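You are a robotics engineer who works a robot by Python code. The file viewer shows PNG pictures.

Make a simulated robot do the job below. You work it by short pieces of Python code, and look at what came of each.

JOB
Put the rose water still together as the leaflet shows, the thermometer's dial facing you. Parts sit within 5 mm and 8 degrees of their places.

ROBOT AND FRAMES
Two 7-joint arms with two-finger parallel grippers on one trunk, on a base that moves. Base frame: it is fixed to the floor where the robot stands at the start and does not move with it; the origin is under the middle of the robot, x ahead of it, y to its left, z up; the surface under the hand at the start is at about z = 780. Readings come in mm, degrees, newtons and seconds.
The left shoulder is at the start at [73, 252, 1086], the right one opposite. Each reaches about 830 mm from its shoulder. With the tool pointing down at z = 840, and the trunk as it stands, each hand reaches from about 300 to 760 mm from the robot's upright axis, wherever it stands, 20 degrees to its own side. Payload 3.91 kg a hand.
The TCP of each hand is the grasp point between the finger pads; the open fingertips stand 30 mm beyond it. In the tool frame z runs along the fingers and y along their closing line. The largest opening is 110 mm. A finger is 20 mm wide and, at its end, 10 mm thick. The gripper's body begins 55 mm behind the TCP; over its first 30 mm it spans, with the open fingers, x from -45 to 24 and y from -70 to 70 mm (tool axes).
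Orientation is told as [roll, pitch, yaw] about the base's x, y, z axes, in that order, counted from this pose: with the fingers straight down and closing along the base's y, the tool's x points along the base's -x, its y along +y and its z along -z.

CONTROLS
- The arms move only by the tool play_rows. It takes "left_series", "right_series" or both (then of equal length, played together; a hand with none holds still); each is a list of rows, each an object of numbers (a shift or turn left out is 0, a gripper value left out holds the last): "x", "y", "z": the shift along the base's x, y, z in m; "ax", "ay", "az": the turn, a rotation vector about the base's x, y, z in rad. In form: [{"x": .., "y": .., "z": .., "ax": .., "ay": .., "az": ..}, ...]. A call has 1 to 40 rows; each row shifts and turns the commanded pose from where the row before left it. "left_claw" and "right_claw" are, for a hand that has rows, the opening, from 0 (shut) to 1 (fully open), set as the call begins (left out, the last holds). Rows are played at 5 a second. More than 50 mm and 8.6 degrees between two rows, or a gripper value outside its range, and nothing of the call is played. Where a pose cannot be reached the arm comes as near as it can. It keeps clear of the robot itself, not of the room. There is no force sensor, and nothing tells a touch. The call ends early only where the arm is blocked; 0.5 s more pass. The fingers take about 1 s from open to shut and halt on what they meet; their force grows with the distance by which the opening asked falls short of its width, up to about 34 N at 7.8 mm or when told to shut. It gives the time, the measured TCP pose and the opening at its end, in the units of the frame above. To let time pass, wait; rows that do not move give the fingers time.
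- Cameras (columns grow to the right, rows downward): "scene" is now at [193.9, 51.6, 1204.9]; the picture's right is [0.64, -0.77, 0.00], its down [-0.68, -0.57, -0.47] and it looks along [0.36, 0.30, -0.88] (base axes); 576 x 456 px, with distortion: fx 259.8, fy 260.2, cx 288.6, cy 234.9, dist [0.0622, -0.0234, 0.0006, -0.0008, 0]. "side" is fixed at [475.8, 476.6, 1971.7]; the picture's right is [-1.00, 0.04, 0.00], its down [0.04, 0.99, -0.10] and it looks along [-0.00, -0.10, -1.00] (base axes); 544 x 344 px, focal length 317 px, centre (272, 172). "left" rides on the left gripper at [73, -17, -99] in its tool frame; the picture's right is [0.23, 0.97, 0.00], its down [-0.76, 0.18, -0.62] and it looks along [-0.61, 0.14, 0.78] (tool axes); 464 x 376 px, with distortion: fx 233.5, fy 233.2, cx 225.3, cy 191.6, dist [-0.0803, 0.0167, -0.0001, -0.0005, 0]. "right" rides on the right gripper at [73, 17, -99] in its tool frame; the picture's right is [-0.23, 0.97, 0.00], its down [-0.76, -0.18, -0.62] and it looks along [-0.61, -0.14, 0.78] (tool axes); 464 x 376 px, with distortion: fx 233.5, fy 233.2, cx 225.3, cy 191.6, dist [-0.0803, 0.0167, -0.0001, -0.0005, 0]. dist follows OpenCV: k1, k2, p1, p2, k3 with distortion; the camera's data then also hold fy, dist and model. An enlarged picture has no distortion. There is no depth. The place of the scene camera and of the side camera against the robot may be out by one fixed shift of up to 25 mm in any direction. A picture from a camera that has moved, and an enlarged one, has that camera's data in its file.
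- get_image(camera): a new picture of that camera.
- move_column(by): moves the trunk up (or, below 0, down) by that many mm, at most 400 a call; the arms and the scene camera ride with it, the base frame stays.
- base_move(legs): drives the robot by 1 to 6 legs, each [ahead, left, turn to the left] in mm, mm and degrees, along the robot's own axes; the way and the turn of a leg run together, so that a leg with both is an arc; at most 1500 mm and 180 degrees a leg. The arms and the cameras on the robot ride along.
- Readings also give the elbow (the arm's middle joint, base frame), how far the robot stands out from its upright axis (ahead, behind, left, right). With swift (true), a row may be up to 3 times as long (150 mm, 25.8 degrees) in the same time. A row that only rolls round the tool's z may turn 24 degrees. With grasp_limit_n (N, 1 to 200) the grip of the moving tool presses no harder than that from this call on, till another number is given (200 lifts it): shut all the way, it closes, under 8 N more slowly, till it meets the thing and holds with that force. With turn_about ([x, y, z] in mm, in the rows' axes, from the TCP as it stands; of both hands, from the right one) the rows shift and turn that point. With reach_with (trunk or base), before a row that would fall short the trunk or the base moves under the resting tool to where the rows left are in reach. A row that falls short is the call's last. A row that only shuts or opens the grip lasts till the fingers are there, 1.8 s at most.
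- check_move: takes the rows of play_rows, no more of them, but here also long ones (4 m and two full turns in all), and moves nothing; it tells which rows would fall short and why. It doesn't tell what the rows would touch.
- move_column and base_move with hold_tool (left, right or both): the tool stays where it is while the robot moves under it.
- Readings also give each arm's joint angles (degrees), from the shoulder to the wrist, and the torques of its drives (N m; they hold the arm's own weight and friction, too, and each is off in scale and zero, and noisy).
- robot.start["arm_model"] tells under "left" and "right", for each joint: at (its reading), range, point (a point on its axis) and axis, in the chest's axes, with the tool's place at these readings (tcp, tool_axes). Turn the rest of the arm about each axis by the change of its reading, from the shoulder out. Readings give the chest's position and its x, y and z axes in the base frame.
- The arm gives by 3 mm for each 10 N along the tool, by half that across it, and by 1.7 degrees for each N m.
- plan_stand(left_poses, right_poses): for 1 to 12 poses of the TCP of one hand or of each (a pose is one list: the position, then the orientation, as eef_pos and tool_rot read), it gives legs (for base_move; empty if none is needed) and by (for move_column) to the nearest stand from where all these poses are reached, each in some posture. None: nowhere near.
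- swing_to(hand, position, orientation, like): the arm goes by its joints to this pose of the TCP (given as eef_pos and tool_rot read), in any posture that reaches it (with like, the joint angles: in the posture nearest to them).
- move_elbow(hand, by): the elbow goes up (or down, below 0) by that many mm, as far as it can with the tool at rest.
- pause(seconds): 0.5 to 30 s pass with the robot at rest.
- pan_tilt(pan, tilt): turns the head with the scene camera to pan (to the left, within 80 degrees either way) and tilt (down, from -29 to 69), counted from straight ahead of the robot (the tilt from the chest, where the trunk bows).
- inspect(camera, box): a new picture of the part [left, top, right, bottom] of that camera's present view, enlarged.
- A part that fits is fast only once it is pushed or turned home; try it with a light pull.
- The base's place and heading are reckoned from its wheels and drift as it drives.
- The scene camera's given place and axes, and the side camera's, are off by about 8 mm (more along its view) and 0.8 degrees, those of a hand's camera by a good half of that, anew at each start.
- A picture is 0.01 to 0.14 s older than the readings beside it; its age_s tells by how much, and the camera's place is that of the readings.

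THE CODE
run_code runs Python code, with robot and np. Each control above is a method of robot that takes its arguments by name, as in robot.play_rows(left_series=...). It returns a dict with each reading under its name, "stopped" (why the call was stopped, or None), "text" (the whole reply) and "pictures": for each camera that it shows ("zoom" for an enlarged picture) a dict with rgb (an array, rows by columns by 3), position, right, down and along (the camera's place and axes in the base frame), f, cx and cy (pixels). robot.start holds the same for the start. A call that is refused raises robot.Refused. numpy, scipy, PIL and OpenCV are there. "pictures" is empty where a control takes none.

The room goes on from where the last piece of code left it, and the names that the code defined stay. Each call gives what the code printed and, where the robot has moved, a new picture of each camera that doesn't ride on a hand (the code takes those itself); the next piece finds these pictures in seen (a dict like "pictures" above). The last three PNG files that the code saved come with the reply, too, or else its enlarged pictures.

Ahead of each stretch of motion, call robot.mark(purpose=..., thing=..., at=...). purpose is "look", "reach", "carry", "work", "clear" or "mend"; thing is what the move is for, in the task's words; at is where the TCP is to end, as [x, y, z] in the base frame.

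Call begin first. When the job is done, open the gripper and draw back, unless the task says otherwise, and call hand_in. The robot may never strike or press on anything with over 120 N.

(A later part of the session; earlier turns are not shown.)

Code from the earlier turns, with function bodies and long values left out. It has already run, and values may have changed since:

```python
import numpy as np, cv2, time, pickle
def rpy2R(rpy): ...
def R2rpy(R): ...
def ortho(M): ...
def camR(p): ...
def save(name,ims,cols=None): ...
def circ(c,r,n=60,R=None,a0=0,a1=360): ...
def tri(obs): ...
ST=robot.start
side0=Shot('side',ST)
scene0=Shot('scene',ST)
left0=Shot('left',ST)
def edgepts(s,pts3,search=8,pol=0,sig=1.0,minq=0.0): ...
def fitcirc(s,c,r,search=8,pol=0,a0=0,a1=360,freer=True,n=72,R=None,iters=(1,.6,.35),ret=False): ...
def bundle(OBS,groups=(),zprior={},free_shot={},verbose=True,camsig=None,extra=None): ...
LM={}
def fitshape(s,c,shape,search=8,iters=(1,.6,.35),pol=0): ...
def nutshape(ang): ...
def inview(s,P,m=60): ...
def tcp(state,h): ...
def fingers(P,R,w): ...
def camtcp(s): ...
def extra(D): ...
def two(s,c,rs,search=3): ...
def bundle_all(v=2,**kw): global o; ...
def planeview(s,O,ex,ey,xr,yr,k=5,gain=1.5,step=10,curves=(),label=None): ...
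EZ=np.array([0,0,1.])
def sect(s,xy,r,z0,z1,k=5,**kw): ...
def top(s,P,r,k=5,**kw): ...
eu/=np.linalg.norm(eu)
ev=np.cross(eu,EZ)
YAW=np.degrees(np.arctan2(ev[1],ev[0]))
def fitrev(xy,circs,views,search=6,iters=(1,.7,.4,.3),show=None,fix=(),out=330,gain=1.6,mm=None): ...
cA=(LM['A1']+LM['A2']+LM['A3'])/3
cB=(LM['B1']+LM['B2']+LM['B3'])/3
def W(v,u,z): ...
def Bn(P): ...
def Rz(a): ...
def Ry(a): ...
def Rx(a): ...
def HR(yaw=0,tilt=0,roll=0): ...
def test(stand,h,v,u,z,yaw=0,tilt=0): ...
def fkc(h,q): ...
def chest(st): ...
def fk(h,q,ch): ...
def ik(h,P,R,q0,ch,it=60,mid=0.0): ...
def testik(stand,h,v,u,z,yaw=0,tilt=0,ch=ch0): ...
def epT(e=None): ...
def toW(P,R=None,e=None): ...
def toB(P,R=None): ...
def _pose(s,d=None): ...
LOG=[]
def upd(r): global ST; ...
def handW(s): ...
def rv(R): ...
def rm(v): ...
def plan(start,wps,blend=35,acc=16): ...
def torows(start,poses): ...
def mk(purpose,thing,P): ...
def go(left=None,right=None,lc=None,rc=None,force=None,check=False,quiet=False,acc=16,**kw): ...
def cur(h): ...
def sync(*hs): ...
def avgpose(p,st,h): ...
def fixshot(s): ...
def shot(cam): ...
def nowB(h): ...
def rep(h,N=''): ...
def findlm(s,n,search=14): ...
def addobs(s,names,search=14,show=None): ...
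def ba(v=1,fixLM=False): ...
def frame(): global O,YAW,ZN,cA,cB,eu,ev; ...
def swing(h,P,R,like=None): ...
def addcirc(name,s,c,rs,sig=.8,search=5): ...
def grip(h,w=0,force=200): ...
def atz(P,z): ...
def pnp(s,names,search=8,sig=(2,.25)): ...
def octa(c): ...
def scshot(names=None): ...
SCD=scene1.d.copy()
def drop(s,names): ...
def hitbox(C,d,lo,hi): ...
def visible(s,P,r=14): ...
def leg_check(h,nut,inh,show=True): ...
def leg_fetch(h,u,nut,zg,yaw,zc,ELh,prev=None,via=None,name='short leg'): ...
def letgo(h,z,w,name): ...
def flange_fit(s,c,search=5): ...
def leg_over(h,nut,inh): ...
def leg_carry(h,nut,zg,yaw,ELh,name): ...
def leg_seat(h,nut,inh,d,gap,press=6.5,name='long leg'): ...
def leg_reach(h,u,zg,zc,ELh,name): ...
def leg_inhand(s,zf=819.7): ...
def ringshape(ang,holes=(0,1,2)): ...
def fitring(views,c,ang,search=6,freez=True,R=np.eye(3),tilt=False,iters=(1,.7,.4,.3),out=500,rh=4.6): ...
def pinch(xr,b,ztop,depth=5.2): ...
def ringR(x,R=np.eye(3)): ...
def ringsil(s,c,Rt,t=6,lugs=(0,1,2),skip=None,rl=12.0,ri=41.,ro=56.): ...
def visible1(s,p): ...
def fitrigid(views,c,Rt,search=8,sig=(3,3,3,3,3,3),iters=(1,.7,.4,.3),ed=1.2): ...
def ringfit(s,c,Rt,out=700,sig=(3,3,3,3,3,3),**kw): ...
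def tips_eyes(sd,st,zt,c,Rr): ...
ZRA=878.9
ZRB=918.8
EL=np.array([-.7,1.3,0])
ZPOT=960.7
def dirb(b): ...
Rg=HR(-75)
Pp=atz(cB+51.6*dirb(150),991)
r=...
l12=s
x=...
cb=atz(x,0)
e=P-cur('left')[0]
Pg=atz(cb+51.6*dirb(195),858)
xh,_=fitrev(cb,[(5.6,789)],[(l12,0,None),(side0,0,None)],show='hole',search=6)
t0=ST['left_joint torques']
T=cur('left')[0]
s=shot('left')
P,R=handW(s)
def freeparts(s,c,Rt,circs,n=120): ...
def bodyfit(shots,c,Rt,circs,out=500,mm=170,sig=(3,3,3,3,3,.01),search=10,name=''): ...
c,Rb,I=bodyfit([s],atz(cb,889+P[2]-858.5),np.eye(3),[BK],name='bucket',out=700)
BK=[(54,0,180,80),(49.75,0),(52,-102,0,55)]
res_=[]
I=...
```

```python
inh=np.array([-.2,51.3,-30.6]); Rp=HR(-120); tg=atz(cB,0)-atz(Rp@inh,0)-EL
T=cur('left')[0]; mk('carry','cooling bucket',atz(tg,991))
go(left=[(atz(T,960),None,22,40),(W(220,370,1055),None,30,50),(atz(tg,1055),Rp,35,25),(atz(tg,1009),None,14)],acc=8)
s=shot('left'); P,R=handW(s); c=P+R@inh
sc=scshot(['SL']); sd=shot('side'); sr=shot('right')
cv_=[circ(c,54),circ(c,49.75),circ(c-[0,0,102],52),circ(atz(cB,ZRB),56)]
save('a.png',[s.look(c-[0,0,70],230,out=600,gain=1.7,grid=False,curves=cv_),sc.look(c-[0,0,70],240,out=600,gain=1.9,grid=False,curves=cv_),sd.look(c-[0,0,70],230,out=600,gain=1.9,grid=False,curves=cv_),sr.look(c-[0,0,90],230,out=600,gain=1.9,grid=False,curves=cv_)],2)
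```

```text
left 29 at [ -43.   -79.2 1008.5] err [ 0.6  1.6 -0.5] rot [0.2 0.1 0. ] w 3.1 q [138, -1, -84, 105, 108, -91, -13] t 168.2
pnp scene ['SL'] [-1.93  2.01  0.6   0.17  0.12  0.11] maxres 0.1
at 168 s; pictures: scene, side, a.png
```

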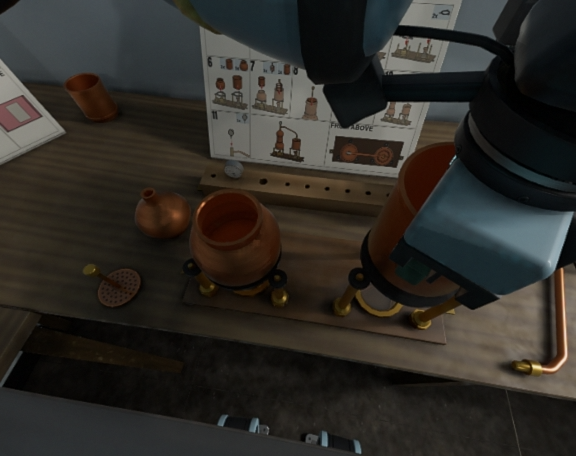

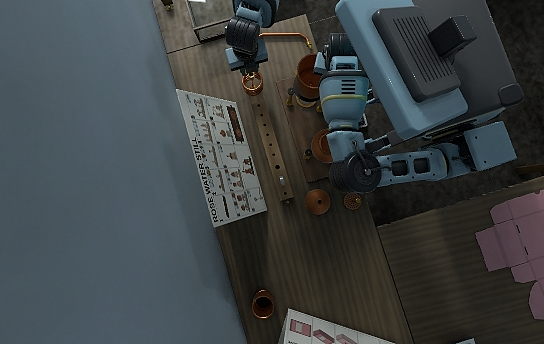

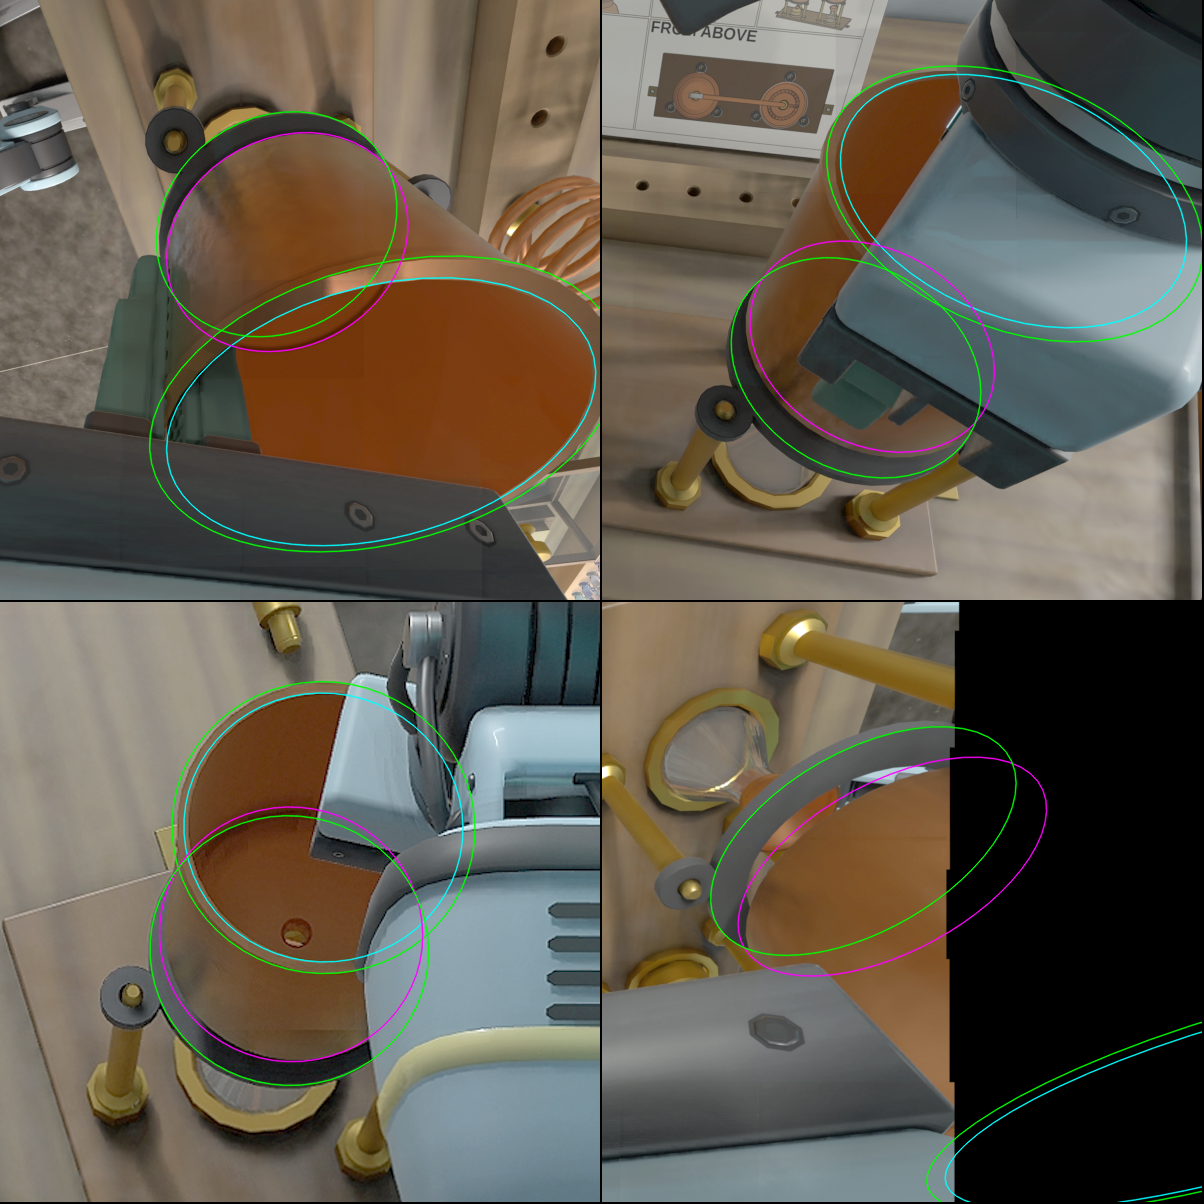

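```python
def ringalign(s_,cc,zr,lugs,arc):
    ps=[circ(LM[k]-cc,12,40,a0=YAW+a-110,a1=YAW+a+110)*[1,1,0] for k,a in lugs]
    Cc=s_.pose()[0]; ps=[np.where((((Cc-atz(cc,zr)-p)*(p-atz(LM[k]-cc,0))).sum(1)>0)[:,None],p-[0,0,6],p) for p,(k,a) in zip(ps,lugs)]
    x,q=fitshape(s_,atz(cc,zr),ps,search=8); print(s_.cam,'ring seen at',Bn(x)[:2],'res %.2f'%q); return x-atz(cc,zr)
for s_,lg in ((s,[('B1',120)]),(sc,[('B1',120)]),(sd,[('B3',0)]),(sr,[('B3',0)])):
    s_.d[:3]-=ringalign(s_,cB,ZRB,lg,None)
xx,I=fitrev(c+1.5*dirb(150),[(52,c[2]-103)],[(s,0,(0,75)),(sc,0,(-30,50)),(sd,0,(-25,40)),(sr,0,(10,50))],show='bottom',search=12,fix=(2,),out=330); print(Bn(xx[:2]))
xh,i=fitrev(c,[(5.6,c[2]-98)],[(sd,0,None)],show='hole',search=6,fix=(2,3)); print(Bn(xh[:2]))
xt,i2=fitrev(c,[(54,c[2]-.5),(49.75,c[2]-.5)],[(sd,0,(-110,70)),(sd,1,(-70,90)),(s,1,(30,100)),(sc,1,(-130,40))],show='rim',search=6,fix=(2,4)); print(Bn(xt[:2]))
save('a.png',I+i+i2,4)
```

```text
left ring seen at [   0.45 -106.04] res 0.99
scene ring seen at [  -0.58 -104.75] res 0.63
side ring seen at [   0.77 -105.65] res 0.08
right ring seen at [   0.32 -104.89] res 0.49
bottom xy [348.79  91.08] r,z [[52.0, 936.5]] res 0.88
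[  -0.12 -104.5 ]
hole xy [347.54  92.2 ] r,z [[5.6, 941.0]] res 0.27
[  -1.06 -103.11]
rim xy [349.72  91.04] r,z [[54.0, 1036.5], [49.8, 1038.4]] res 0.52
[   0.78 -104.77]
at 168 s; pictures: a.png
```

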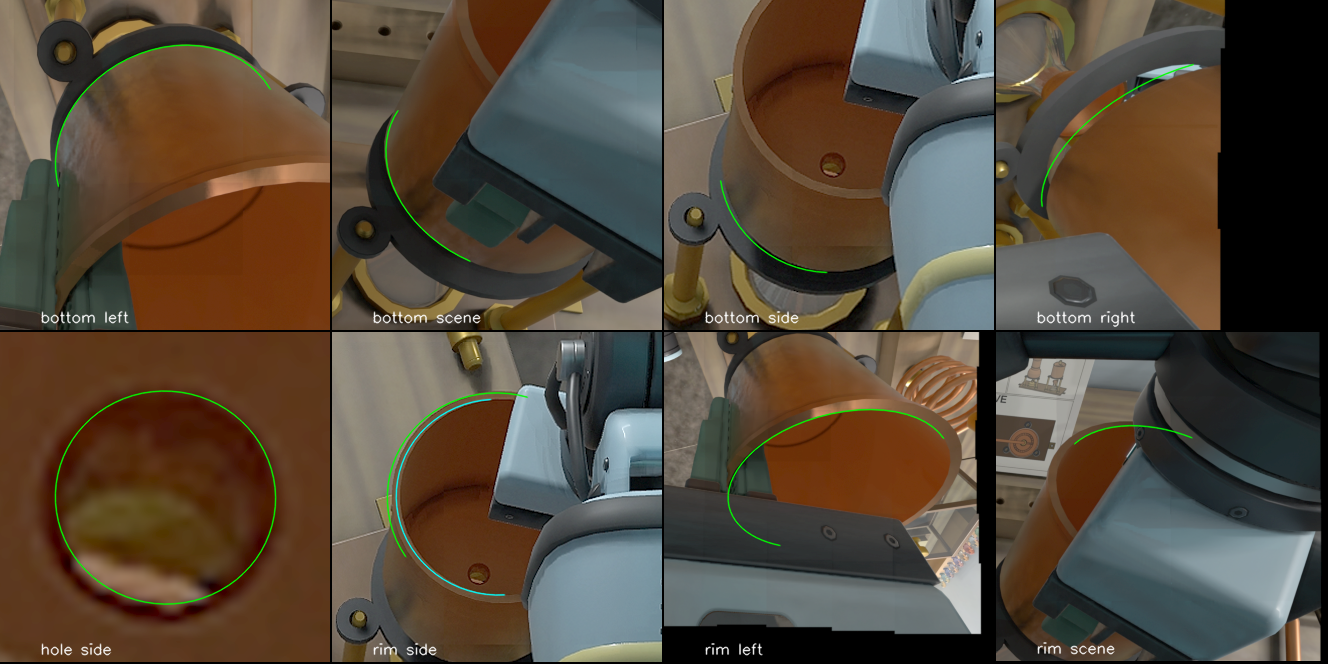

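```python
T,Rc=cur('left'); dR=rm(np.radians(1.1)*np.cross(EZ,dirb(150))); piv=atz(cB,932)
T=piv+dR@(T-piv)+1.0*ev-1.2*eu; Rc=dR@Rc; print(T[2]); t0=ST['left_joint torques']
go(left=[(atz(T,1002),Rc,4,2),(atz(T,986.5),None,4)]); print(t0,ST['left_joint torques'])
s=shot('left'); P,R=handW(s); c=P+R@inh; print(Bn(c))
sc=scshot(['SL']); sr=shot('right')
cv_=[circ(atz(cB,ZRB),52),circ(atz(cB,ZRB),56)]
save('a.png',[s.look(atz(cB,925),170,out=450,gain=1.7,grid=False,curves=cv_),sc.look(atz(cB,925),170,out=450,gain=1.9,grid=False,curves=cv_),sr.look(atz(cB,925),170,out=450,gain=1.9,grid=False)])
```

```text
1008.0207443131247
left 6 at [-43.1 -79.6 989.7] err [0.7 1.7 3.2] rot [-0.1 -0.1  0.1] w 3.1 q [136, -1, -86, 107, 105, -89, -11] t 169.5
[15.3, 3.46, 8.51, -2.75, -0.05, 0.14, -0.09] [12.21, 2.31, 5.8, -1.72, -0.26, 0.31, -0.02]
[   0.69 -105.01 1021.39]
pnp scene ['SL'] [-1.74  2.41  0.83  0.21  0.11  0.11] maxres 0.1
at 170 s; pictures: scene, side, a.png
```

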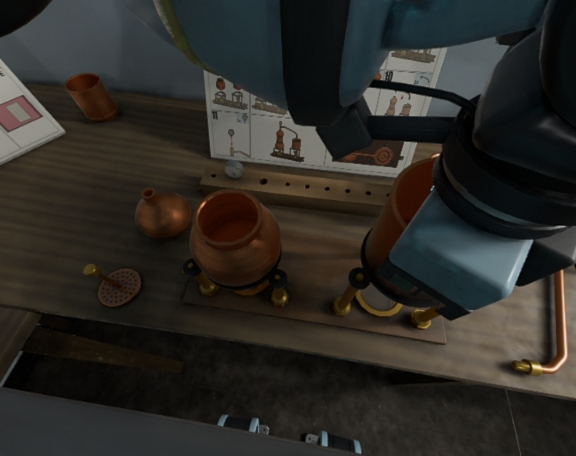

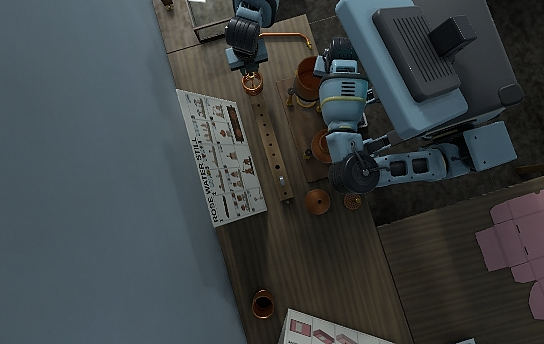

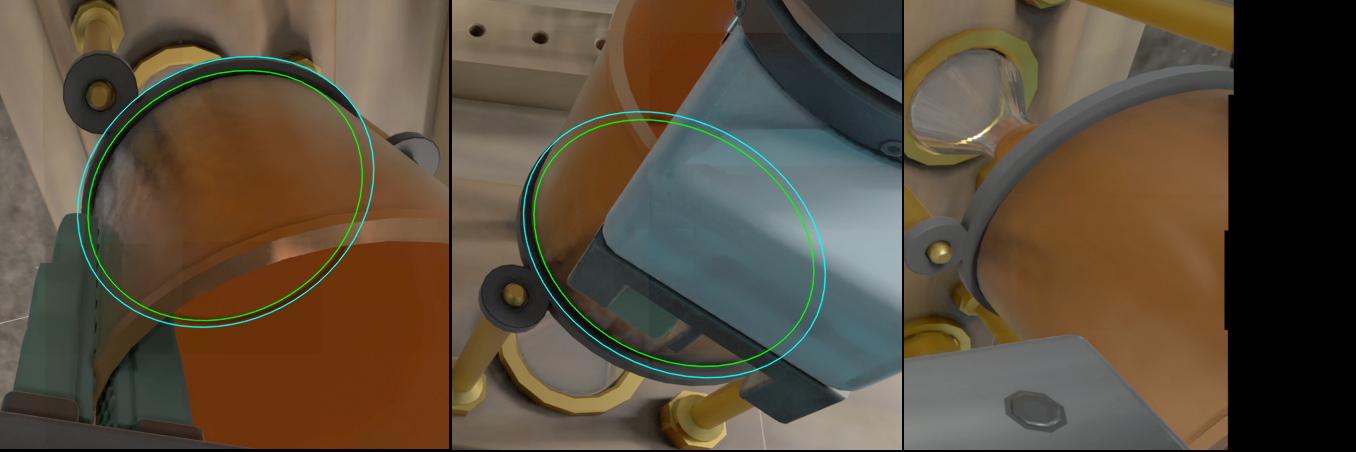

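```python
ZBK=1021
xc,I=fitrev(W(363,554.5,0),[(37,854.8),(33,854.8)],[(side0,0,None),(side0,1,None),(left0,0,(180,80)),(left0,1,None),(l12,0,(200,50)),(l12,1,(120,60))],show='column',search=10,out=300); print(Bn(xc[:2]))
sc2=sc
save('a.png',I+[sect(sc,xc,50,755,880,4.5,gain=2.2)])
pc=atz(xc,822); Rg=HR(24,45); Pg=pc-10*Rg[:,2]; Rp=HR(-85,45); Pp=atz(cA,992)-10*Rp[:,2]
T=cur('left')[0]; ch=chest(ST)
for P_,R_ in ((Pg,Rg),(Pp,Rp)):
    q,e=ik('left',*toB(P_,R_),[115,50,-86,90,87,-60,30],ch); print(q,e,Bn(toW(fk('left',q,ch)[2][3])))
r=go(left=[(atz(T,1068),None,30,20),(W(120,250,1040),HR(-40,20),48,70),(Pg-90*Rg[:,2],Rg,45,30),(Pg,None,25,0),(Pg+[0,0,50],None,25,30),(W(170,380,1030),HR(-30,45),35,70),(Pp+[0,0,45],Rp,35,20),(Pp,None,20)],check=True)
```

```text
column xy [540.62 817.56] r,z [[33.1, 855.7], [32.9, 856.0]] res 0.29
[362.84 553.39]
[108.28  50.19 -91.21  55.79  56.65 -40.42  48.09] 0.1867858234481724 [ -66.76  495.78 1034.86]
[117.85  60.59 -76.36 137.5  104.04 -54.02  -9.47] 0.10956032247499552 [-108.25  534.97 1083.97]
49 rows; every row is in reach
at 170 s; pictures: scene, side, a.png
```

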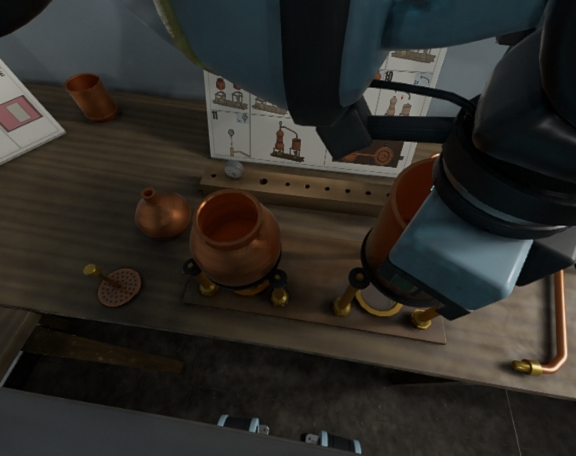

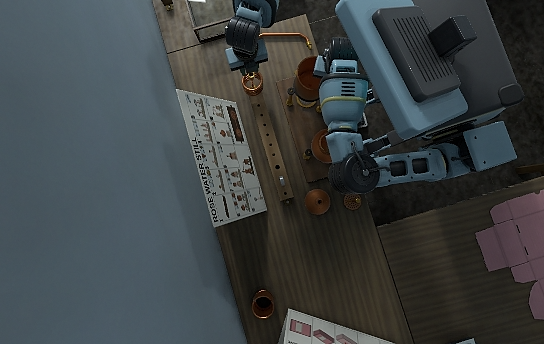

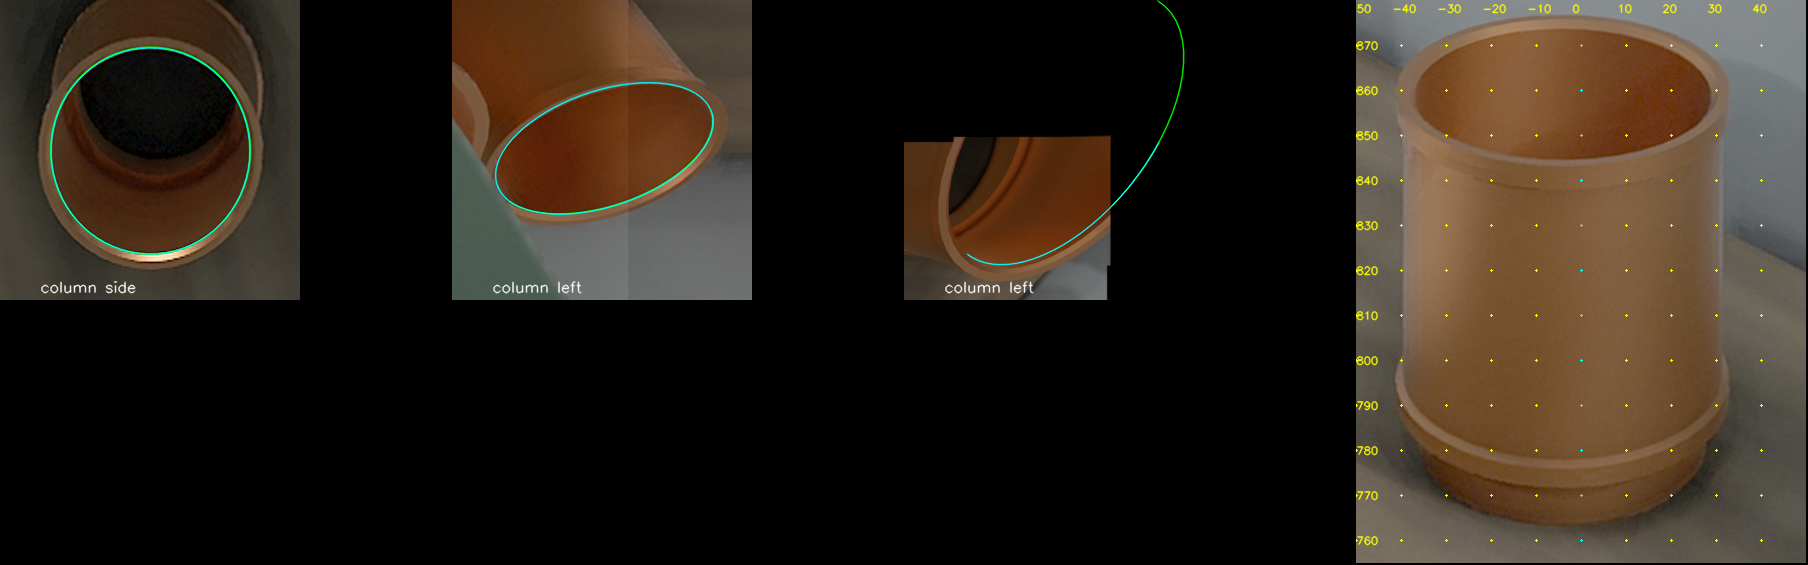

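```python
letgo('left',989.5,26,'cooling bucket')
T=cur('left')[0]; mk('reach','column',Pg)
go(left=[(atz(T,1068),None,30,18),(W(120,250,1040),HR(-40,20),48,70),(Pg-130*Rg[:,2]-EL,Rg,45,30),(Pg-75*Rg[:,2]-EL,None,25)])
s=shot('left'); P,R=handW(s)
x,I=fitrev(xc,[(37,857),(33,855.7),(37,794),(31.5,779.3)],[(s,0,(180,80)),(s,2,(0,70)),(s,3,(0,50)),(side0,1,None),(left0,1,None)],show='column',search=12,fix=(2,6),out=600); print(Bn(x[:2]))
save('a.png',I[:1])
```

```text
left 25 at [309.3 529.6 882. ] err [ 0.5  2.3 -0.1] rot [-0.2  0.1  0.2] w 26.0 q [113, 61, -91, 78, 51, -51, 57] t 175.7
column xy [540.86 817.25] r,z [[37.0, 857.5], [32.7, 856.2], [37.0, 793.0], [35.2, 784.4]] res 0.40
[363.   553.03]
at 176 s; pictures: scene, side, a.png
```

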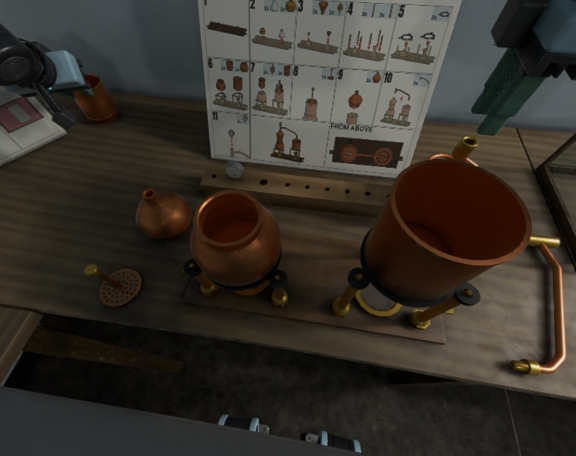

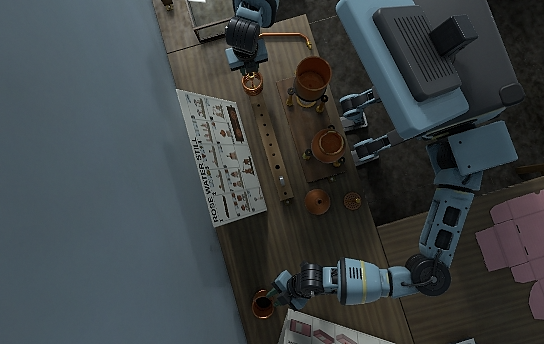

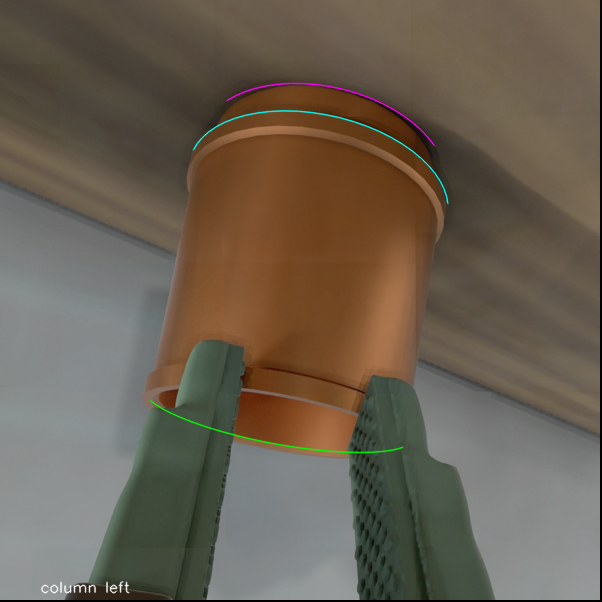

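```python
grip('left',96)
s=shot('left'); P,R=handW(s); e=P-cur('left')[0]
x,I=fitrev(xc,[(37,857),(37,851),(37,793),(37,798)],[(s,0,(0,70)),(s,1,(0,60)),(s,2,(0,70)),(s,3,(0,70))],show='column',search=8,fix=(2,4,6,8),out=500); print(Bn(x[:2]))
pc=atz(W(363,553.2,0),824); Pg=pc-10*Rg[:,2]
go(left=[(Pg-.8*e,None,16)])
t0=ST['left_joint torques']
grip('left',0,200)
s=shot('left'); P,R=handW(s)
CO=[(37,-64,0,75),(37,-59,0,75),(37,0,0,70),(37,-6,0,60)]
c,Rb,I2=bodyfit([s],atz(pc,857),np.eye(3),[CO],name='column',out=500,mm=130,search=10,sig=(3,3,.5,.3,.3,.01))
inh=R.T@(c-P); inR=R.T@Rb; print(inh)
T=cur('left')[0]
go(left=[(T+[0,0,10],None,4)],acc=5); print(t0,ST['left_joint torques'])
s=shot('left'); P,R=handW(s)
c,Rb,I3=bodyfit([s],P+R@inh,R@inR,[CO],name='column',out=500,mm=130,search=10,sig=(3,3,3,2,2,.01)); print(R.T@(c-P))
save('a.png',I+I2+I3)
```

```text
left  at [309.2 529.4 882. ] err [ 0.4  2.1 -0.1] rot [-0.1 -0.   0.2] w 95.8 q [113, 61, -91, 78, 51, -51, 57] t 176.7
column xy [542.38 818.39] r,z [[37.0, 856.4], [37.0, 850.2], [37.0, 791.6], [37.0, 795.6]] res 0.21
[364.76 553.78]
left 6 at [356.9 551.5 832.9] err [0.4 2.9 1.8] rot [-0.1  0.   0.1] w 95.8 q [109, 50, -93, 56, 58, -40, 48] t 178.4
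left  at [357.  551.3 832.6] err [0.5 2.8 1.5] rot [-0.1  0.   0.1] w 73.7 q [109, 50, -93, 56, 58, -40, 48] t 179.2
column [362.11 553.49 857.15] axis lean v,u (deg) [-0.99  0.39] res 0.34
[-21.29  -0.16 -13.44]
left 3 at [356.7 550.9 840.3] err [ 0.3  2.2 -0.8] rot [-0.1  0.   0.2] w 73.7 q [110, 51, -93, 57, 58, -41, 48] t 180.1
[17.66, 3.07, 6.4, -0.58, -0.44, 0.54, -0.02] [19.13, 2.62, 7.06, -0.74, -0.42, 0.55, -0.05]
column [359.89 551.03 866.41] axis lean v,u (deg) [-2.99 -2.01] res 0.37
[-20.55  -1.2  -16.33]
at 180 s; pictures: scene, side, a.png
```

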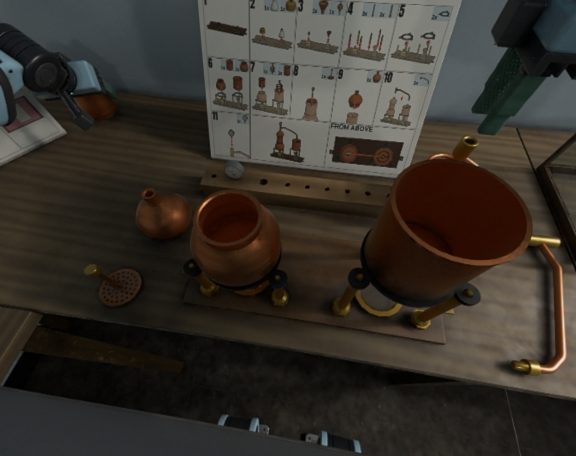

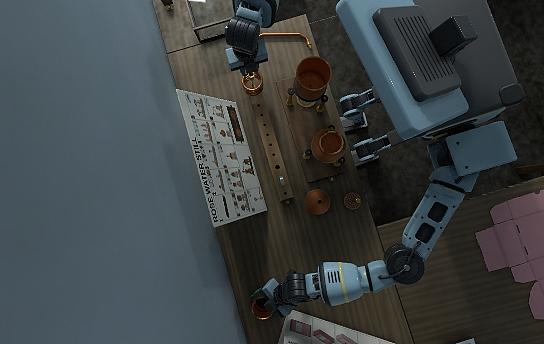

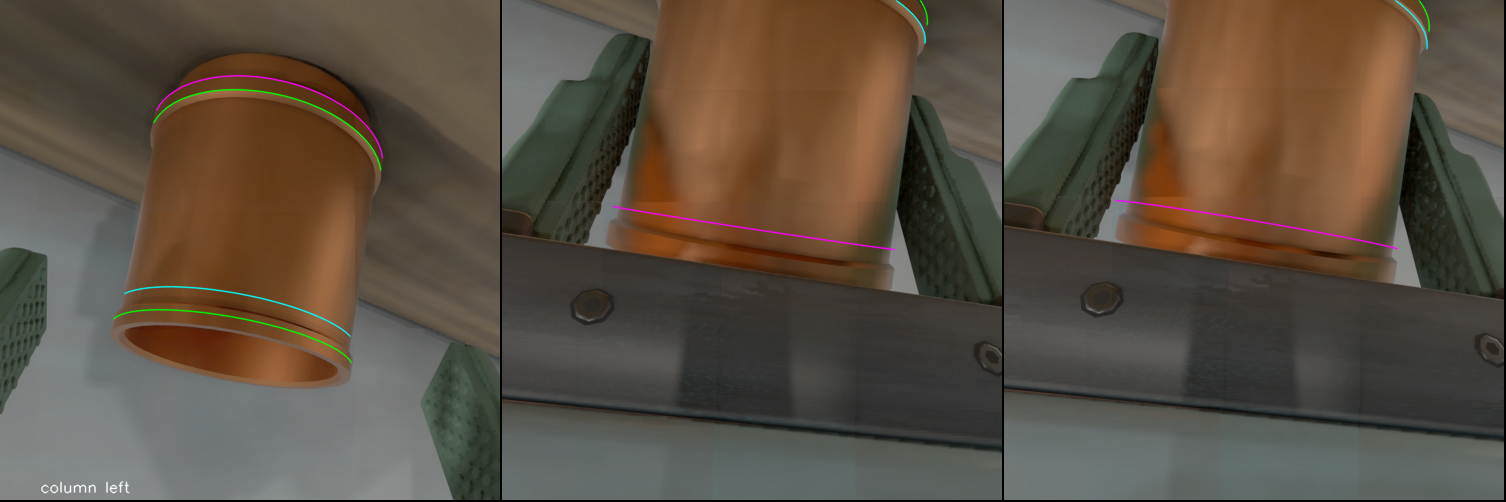

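```python
stg=LOG[-2]; Pgr,Rgr=toW(*tcp(stg,'left')); print(Bn(Pgr))
Pgr=W(357,551.3,832.6); Rgr=R
inb=Rgr.T@(W(363.6,553.4,779.3)-Pgr); inb[1]=0; inR=Rgr.T.copy(); print(inb)
EL=np.array([.3,1.8,0])
Pp=atz(cA,ZPOT+12)-Rp@inb-EL
T=cur('left')[0]; mk('carry','column',Pp-[0,0,24])
go(left=[(T+[0,0,45],None,20,30),(W(170,380,1050),HR(-30,45),35,70),(Pp+[0,0,28],Rp,35,20),(Pp,None,14)],acc=8)
s=shot('left'); P,R=handW(s); cbm=P+R@inb; print(Bn(cbm))
def scshot(names=('SR','SL'),marks=True):
    s=shot('scene'); s.d=SCD.copy(); return s
sc=shot('scene'); sc.d=SCD.copy(); sd=shot('side')
cv_=[circ(cbm,31.5),circ(cbm+[0,0,12.5],37),circ(cbm+[0,0,80],37),circ(atz(cA,ZPOT),38)]
save('a.png',[s.crop((1620,1000),3000,1700,out=800,gain=1.6,curves=cv_),sc.look(cbm+[0,0,20],200,out=600,gain=1.9,grid=False,curves=cv_)])
save('b.png',sd.look(cbm,200,out=500,gain=1.9,grid=False,curves=cv_))
```

```text
[357.77 550.61 832.43]
[32.77  0.   42.6 ]
left 25 at [  -1.9  111.7 1024.9] err [-0.9  1.2 -1. ] rot [-0.2 -0.   0.1] w 73.7 q [127, 61, -82, 137, 110, -53, -10] t 185.7
[ -1.28 104.54 971.68]
at 186 s; pictures: scene, side, a.png, b.png
```

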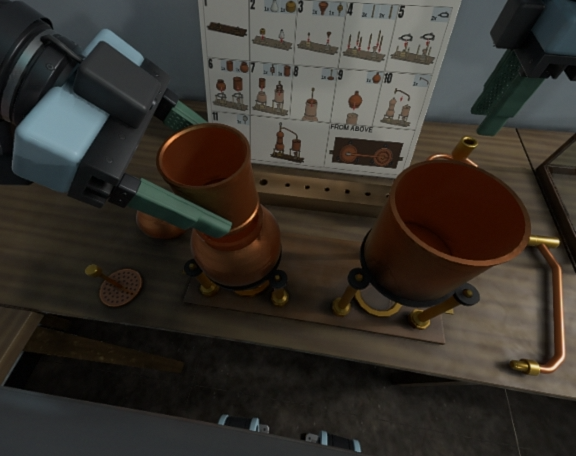

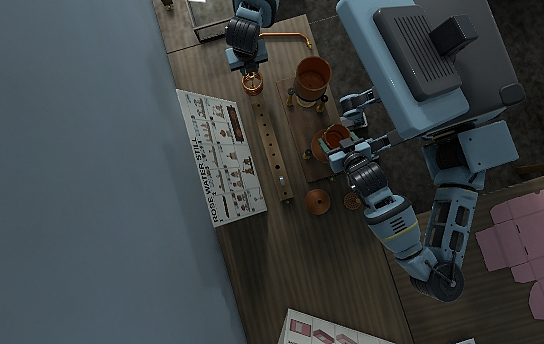

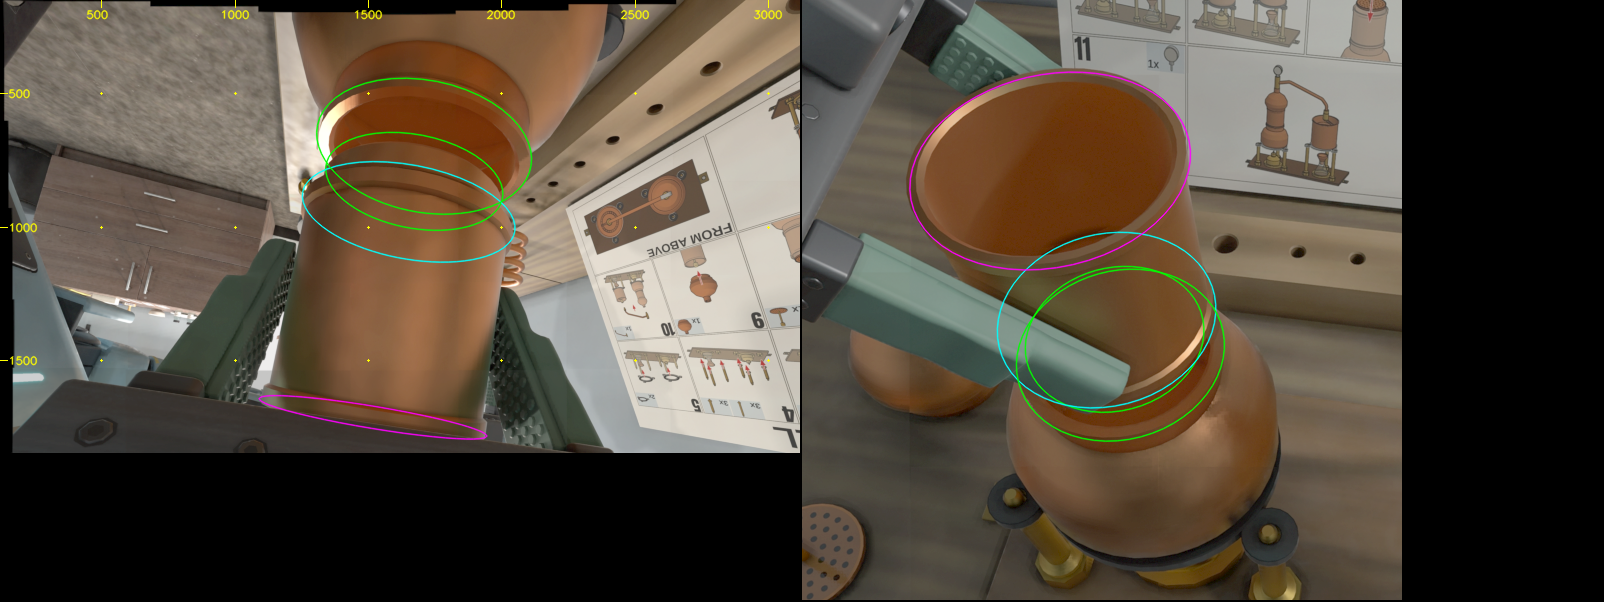

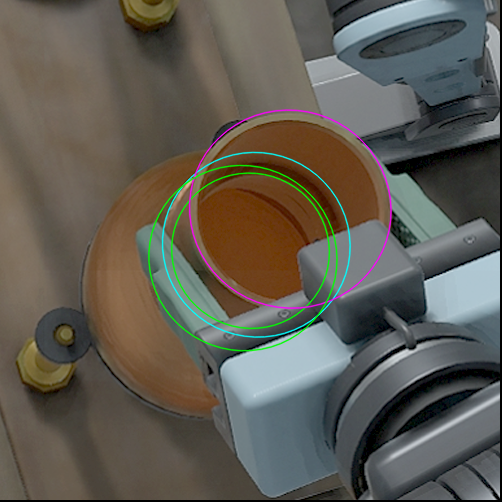

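```python
def scalign(sc):
    "align a head picture on the rack screws, board screws and ring eyes that are free"
    pnp(sc,['SR'],sig=(2,.1))
    d=[ringalign(sc,cc,z,[(k,a)],None) for cc,z,k,a in SCL]; sc.d[:3]-=np.mean(d,0); return sc
SCL=[(cA,ZRA,'A1',120),(cA,ZRA,'A2',240),(cB,ZRB,'B1',120)]
scalign(sc)
xp,I=fitrev(cA,[(38,ZPOT),(34.6,ZPOT),(38,ZPOT-3)],[(s,1,(0,100)),(s,2,(0,70))],show='pot',search=10,fix=(3,5,7),out=500); print(Bn(xp[:2]))
x,I2=fitrev(cbm,[(37,cbm[2]+12.5),(37,cbm[2]+16.5),(37,cbm[2]+80),(32.8,cbm[2]+78.5)],[(s,0,(0,75)),(s,1,(0,75)),(sc,2,(180,90)),(sc,3,None),(sd,3,(150,100))],show='column',search=10,fix=(2,4),out=500); print(Bn(x[:2]))
x1,_=fitrev(cbm,[(37,cbm[2]+12.5),(37,cbm[2]+16.5)],[(s,0,(0,80)),(s,1,(0,80))],show='collar',search=10,fix=(2,4)); print(Bn(x1[:2]))
x2,_=fitrev(cbm,[(37,cbm[2]+80),(32.8,cbm[2]+78.5)],[(sc,0,(180,90)),(sc,1,None),(sd,1,(150,100))],show='top',search=10,fix=(2,)); print(Bn(x2[:2]))
save('a.png',I+I2[:2]); save('b.png',sect(s,cbm,50,935,1010,8,gain=1.8))
```

```text
pnp scene ['SR'] [ 0.52  2.07 -0.57  0.04 -0.    0.02] maxres 0.2
scene ring seen at [  0.1  105.17] res 0.27
scene ring seen at [  0.24 104.32] res 0.42
scene ring seen at [   0.27 -104.92] res 0.34
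pot xy [297.8  295.05] r,z [[38.0, 960.7], [34.8, 960.7], [36.8, 957.7]] res 0.34
[  0.09 105.75]
column xy [297.07 294.49] r,z [[37.0, 984.8], [37.0, 988.3], [34.9, 1053.9], [33.0, 1051.1]] res 0.58
[ -0.75 105.38]
collar xy [297.39 292.14] r,z [[37.0, 983.8], [37.0, 987.0]] res 0.66
[ -1.01 103.03]
top xy [293.48 291.97] r,z [[37.0, 1053.6], [32.0, 1054.7]] res 0.25
[ -4.84 103.81]
at 186 s; pictures: a.png, b.png
```

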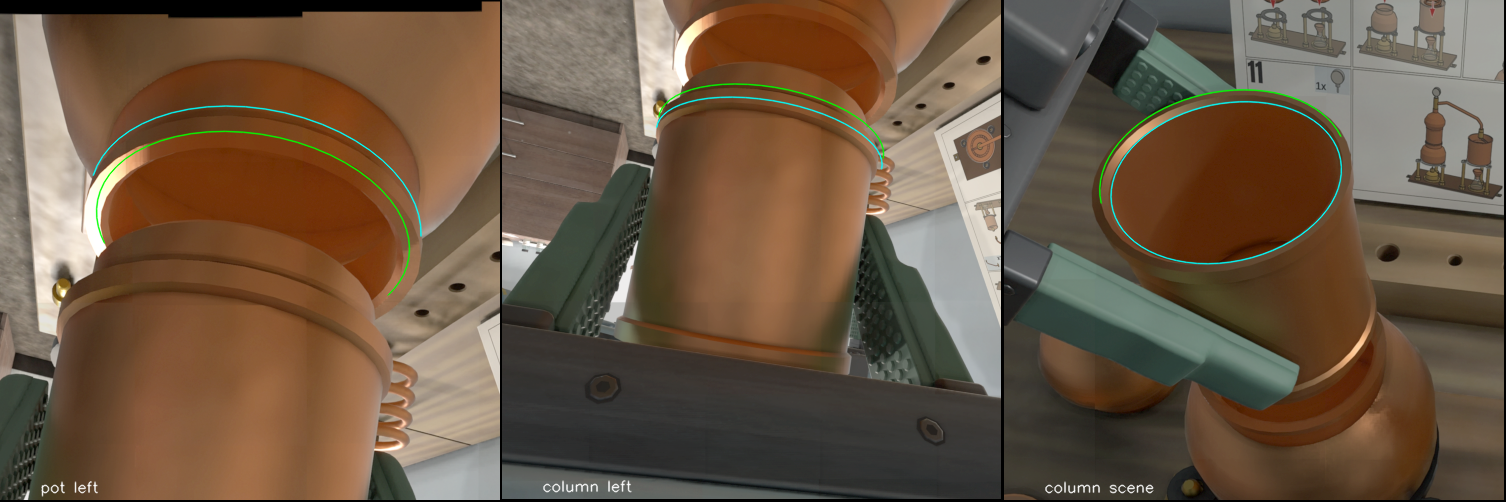

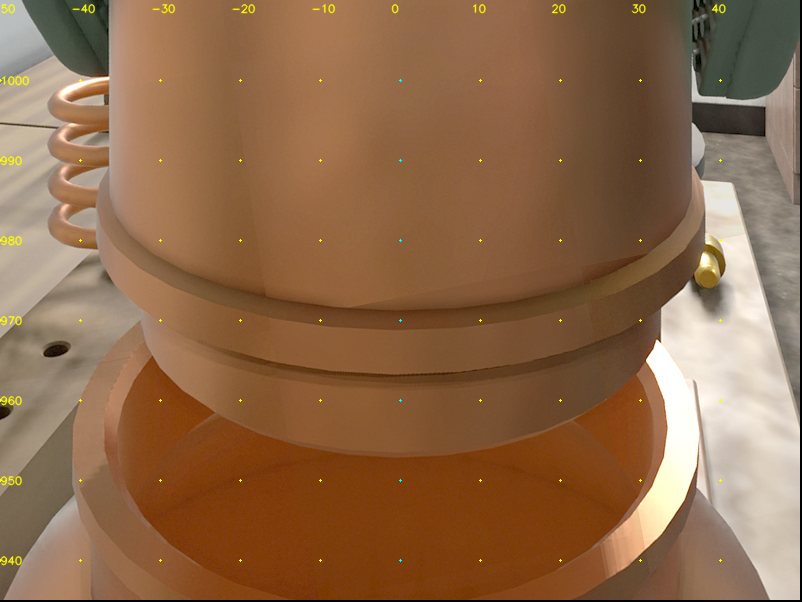

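```python
best=[]
for dz in (78,80,82):
    x2,I=fitrev(cbm+.6*eu,[(37.1,cbm[2]+dz),(32.9,cbm[2]+dz-1.5)],[(sc,0,(180,100)),(sc,1,(180,100)),(sd,0,(170,80)),(sd,1,(170,80))],show='top',search=6,fix=(2,4),out=400); print(Bn(x2[:2])); best+=I[:1]
x1,I1=fitrev(cbm,[(37.1,cbm[2]+12.3),(37.1,cbm[2]+16.3),(31.5,cbm[2])],[(s,0,(0,72)),(s,1,(0,72)),(s,2,(0,72))],show='collar',search=7,fix=(2,4,6),out=400); print(Bn(x1[:2]))
xp,I2=fitrev(cA,[(38,ZPOT),(34.7,ZPOT),(38,ZPOT-3.5)],[(s,0,(0,110)),(s,1,(0,110)),(s,2,(0,70))],show='pot',search=7,fix=(2,3,4,5,6),out=400); print(Bn(xp[:2]))
save('a.png',best+I1+I2+I[1:],3)
```

```text
top xy [296.33 294.22] r,z [[37.1, 1051.0], [32.9, 1047.9]] res 0.41
[ -1.53 105.29]
top xy [296.72 295.17] r,z [[37.1, 1052.2], [32.9, 1050.8]] res 0.22
[ -0.92 106.13]
top xy [296.72 295.17] r,z [[37.1, 1052.2], [32.9, 1050.9]] res 0.21
[ -0.92 106.12]
collar xy [297.43 292.81] r,z [[37.1, 983.7], [37.1, 987.3], [31.5, 971.3]] res 0.44
[ -0.8  103.66]
pot xy [297.58 295.05] r,z [[38.0, 960.7], [34.7, 960.7], [38.0, 958.0]] res 0.51
[ -0.11 105.79]
at 186 s; pictures: a.png
```

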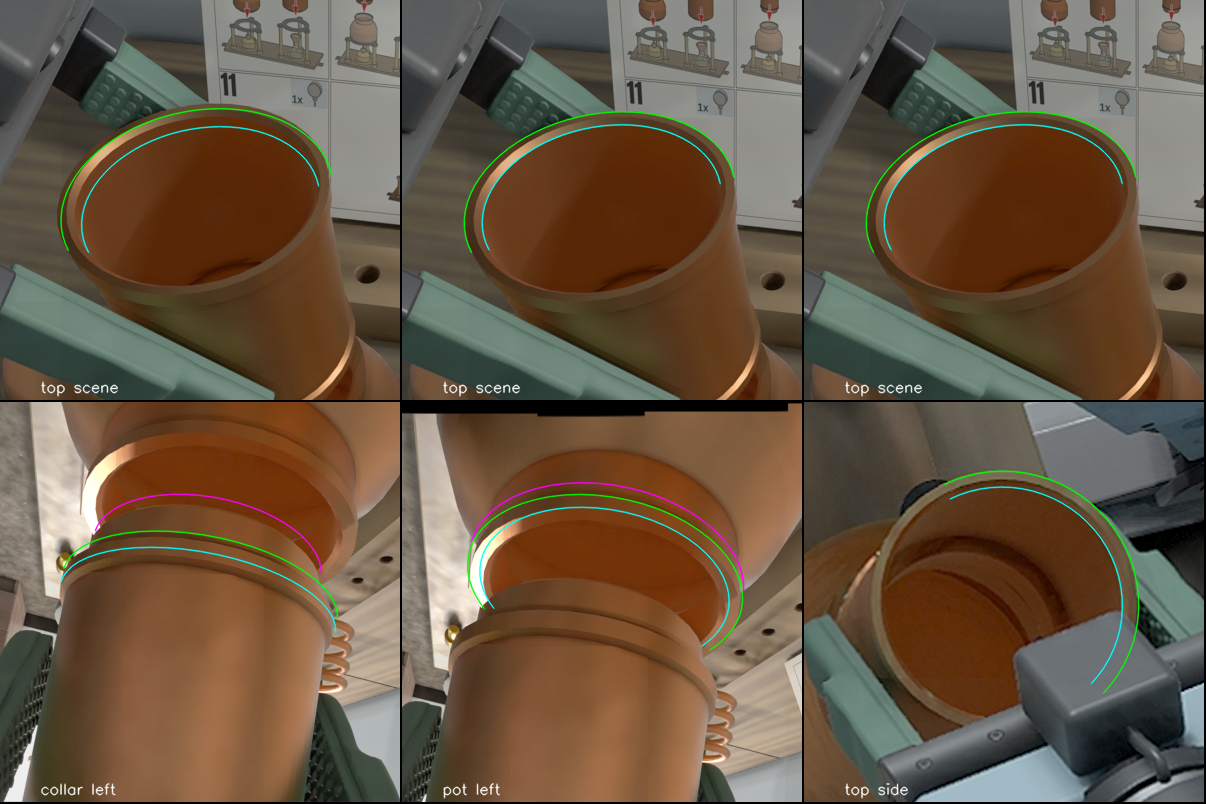

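```python
I=[]
for u0,dz in ((105.8,2.4),(104,1.6),(102,.8)):
    x1,I1=fitrev(W(-1,u0,0),[(37.1,cbm[2]+12.3+dz),(37.1,cbm[2]+16.3+dz),(31.5,cbm[2]+dz)],[(s,0,(0,74)),(s,1,(0,74)),(s,2,(0,76))],show='collar',search=9,fix=(2,4,6),out=500,mm=90); print(Bn(x1[:2])); I+=I1
save('a.png',I,3)
```

```text
collar xy [297.7  291.54] r,z [[37.1, 984.3], [37.1, 988.3], [31.5, 971.5]] res 0.24
[ -0.85 102.37]
collar xy [297.7  291.52] r,z [[37.1, 984.3], [37.1, 988.3], [31.5, 972.9]] res 0.25
[ -0.86 102.35]
collar xy [297.69 291.52] r,z [[37.1, 984.3], [37.1, 988.3], [31.5, 972.9]] res 0.28
[ -0.86 102.35]
at 186 s; pictures: a.png
```

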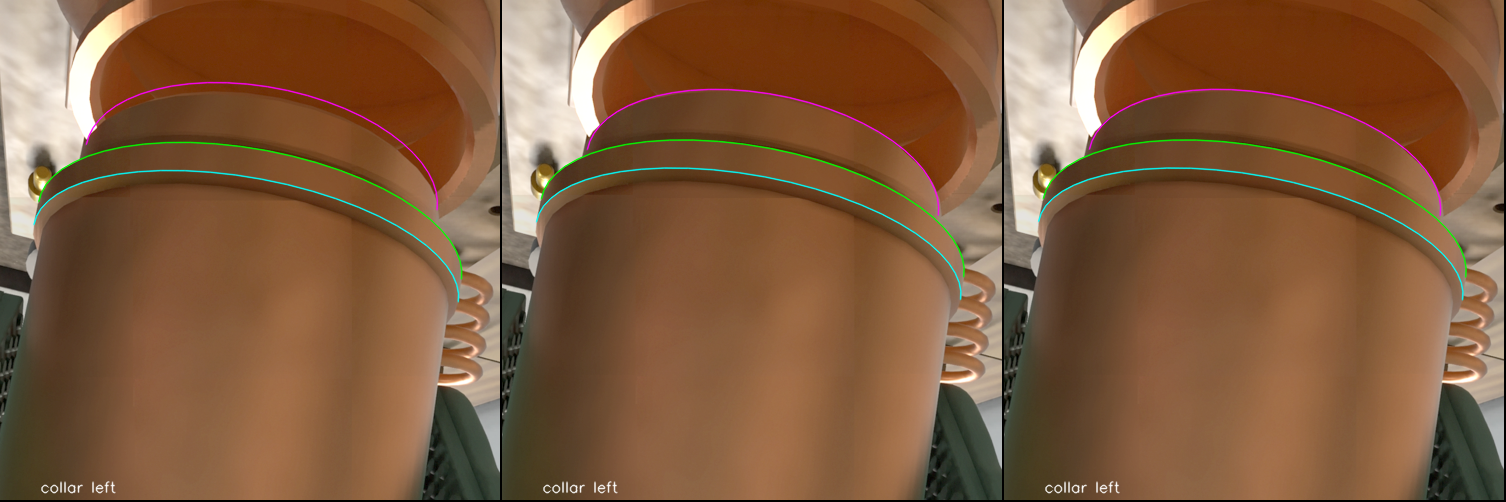

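```python
ct=W(-.92,106.1,1052.2); ax=ct-W(-.86,102.35,986.3); ax/=np.linalg.norm(ax); Rb=rm(np.cross(EZ,ax))
c,Rb,I=bodyfit([s,sc,sd],ct,Rb,[[(37.1,-68,0,76),(37.1,-64,0,76),(31.5,-79.3,0,78),(37.1,-4.5,0,60)],[(37.1,0,180,100),(32.9,-1.4,180,100),(37.1,-64,75,25)],[(37.1,0,170,70),(32.9,-1.4,170,70)]],name='column',out=500,mm=170,search=8,sig=(3,3,3,3,3,.01))
print('foot',Bn(c-80*Rb[:,2])); save('a.png',I)
```

```text
column [  -0.01  107.34 1053.37] axis lean v,u (deg) [1.2 4.2] res 0.37
foot [ -1.68 101.47 973.6 ]
at 186 s; pictures: a.png
```

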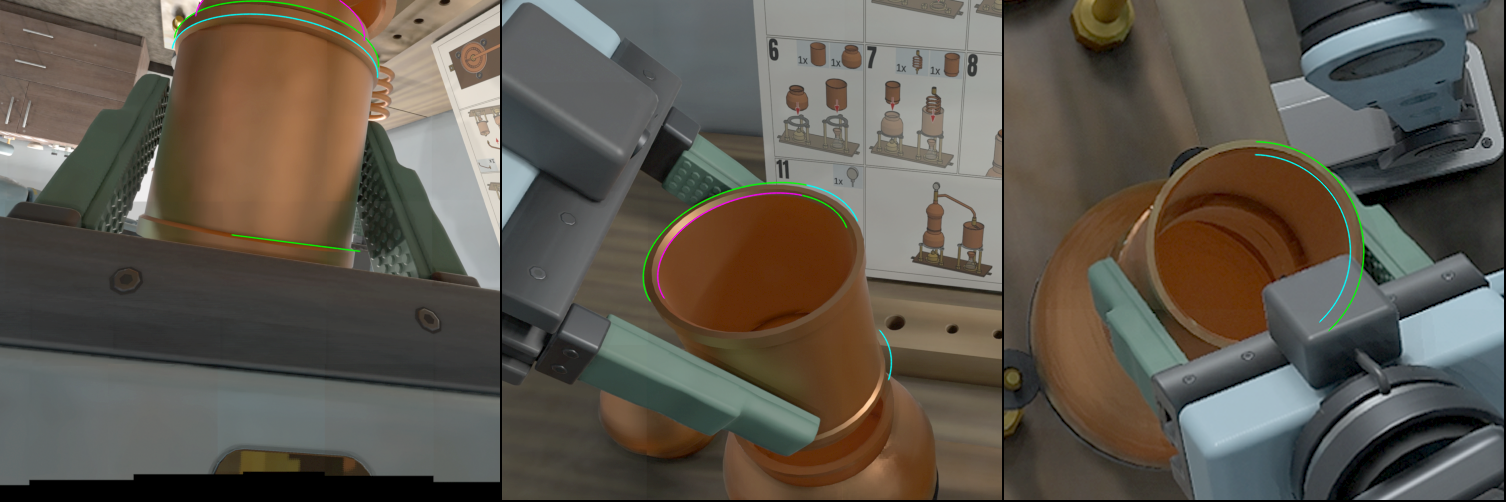

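```python
def sil(s_,c,Rt,r,z0,z1,side,n=30):
    C=Rt.T@(s_.pose()[0]-c); dd=np.hypot(C[0],C[1]); a=np.arctan2(C[1],C[0])+side*np.arccos(r/dd)
    return np.c_[np.full(n,r*np.cos(a)),np.full(n,r*np.sin(a)),np.linspace(z0,z1,n)]
def arcp(s_,c,Rt,r,z,a0,half,n=60):
    C=Rt.T@(s_.pose()[0]-c); a=np.degrees(np.arctan2(C[1],C[0]))+a0; return circ([0,0,z],r,n,a0=a-half,a1=a+half)
out=[]
for lu in (2.5,4):
    Rb=rm(np.radians(lu)*np.cross(EZ,eu)); c=W(-.9,106.1,1052.2)
    for k in range(2):
        V=[(sc,[arcp(sc,c,Rb,37.1,0,180,95),arcp(sc,c,Rb,34.6,0,0,60),arcp(sc,c,Rb,32.9,-1.5,180,110),sil(sc,c,Rb,35.3,-15,-55,1)]),
           (s,[arcp(s,c,Rb,37.1,-68,0,74),arcp(s,c,Rb,37.1,-64,0,74),arcp(s,c,Rb,31.5,-79.3,0,76),sil(s,c,Rb,35.3,-8,-60,1),sil(s,c,Rb,35.3,-8,-60,-1)]),
           (sd,[arcp(sd,c,Rb,37.1,0,170,60)])]
        c,Rb,q=fitrigid(V,c,Rb,search=9 if k==0 else 4,sig=(3,3,3,3,3,.01))
    print(Bn(c),np.degrees([Rb[:,2]@ev,Rb[:,2]@eu]),q,'foot',Bn(c-80*Rb[:,2]))
save('a.png',[s_.look(c-[0,0,40],130,out=600,gain=1.7,grid=False,curves=[c+p@Rb.T for p in ps]) for s_,ps in V[:2]])
```

```text
[  -1.29  105.89 1053.01] [0.12 0.92] 0.4368320197389539 foot [ -1.45 104.6  973.02]
[  -1.2   104.52 1053.52] [-0.01  0.82] 0.448629889099649 foot [ -1.19 103.38 973.53]
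at 186 s; pictures: a.png
```

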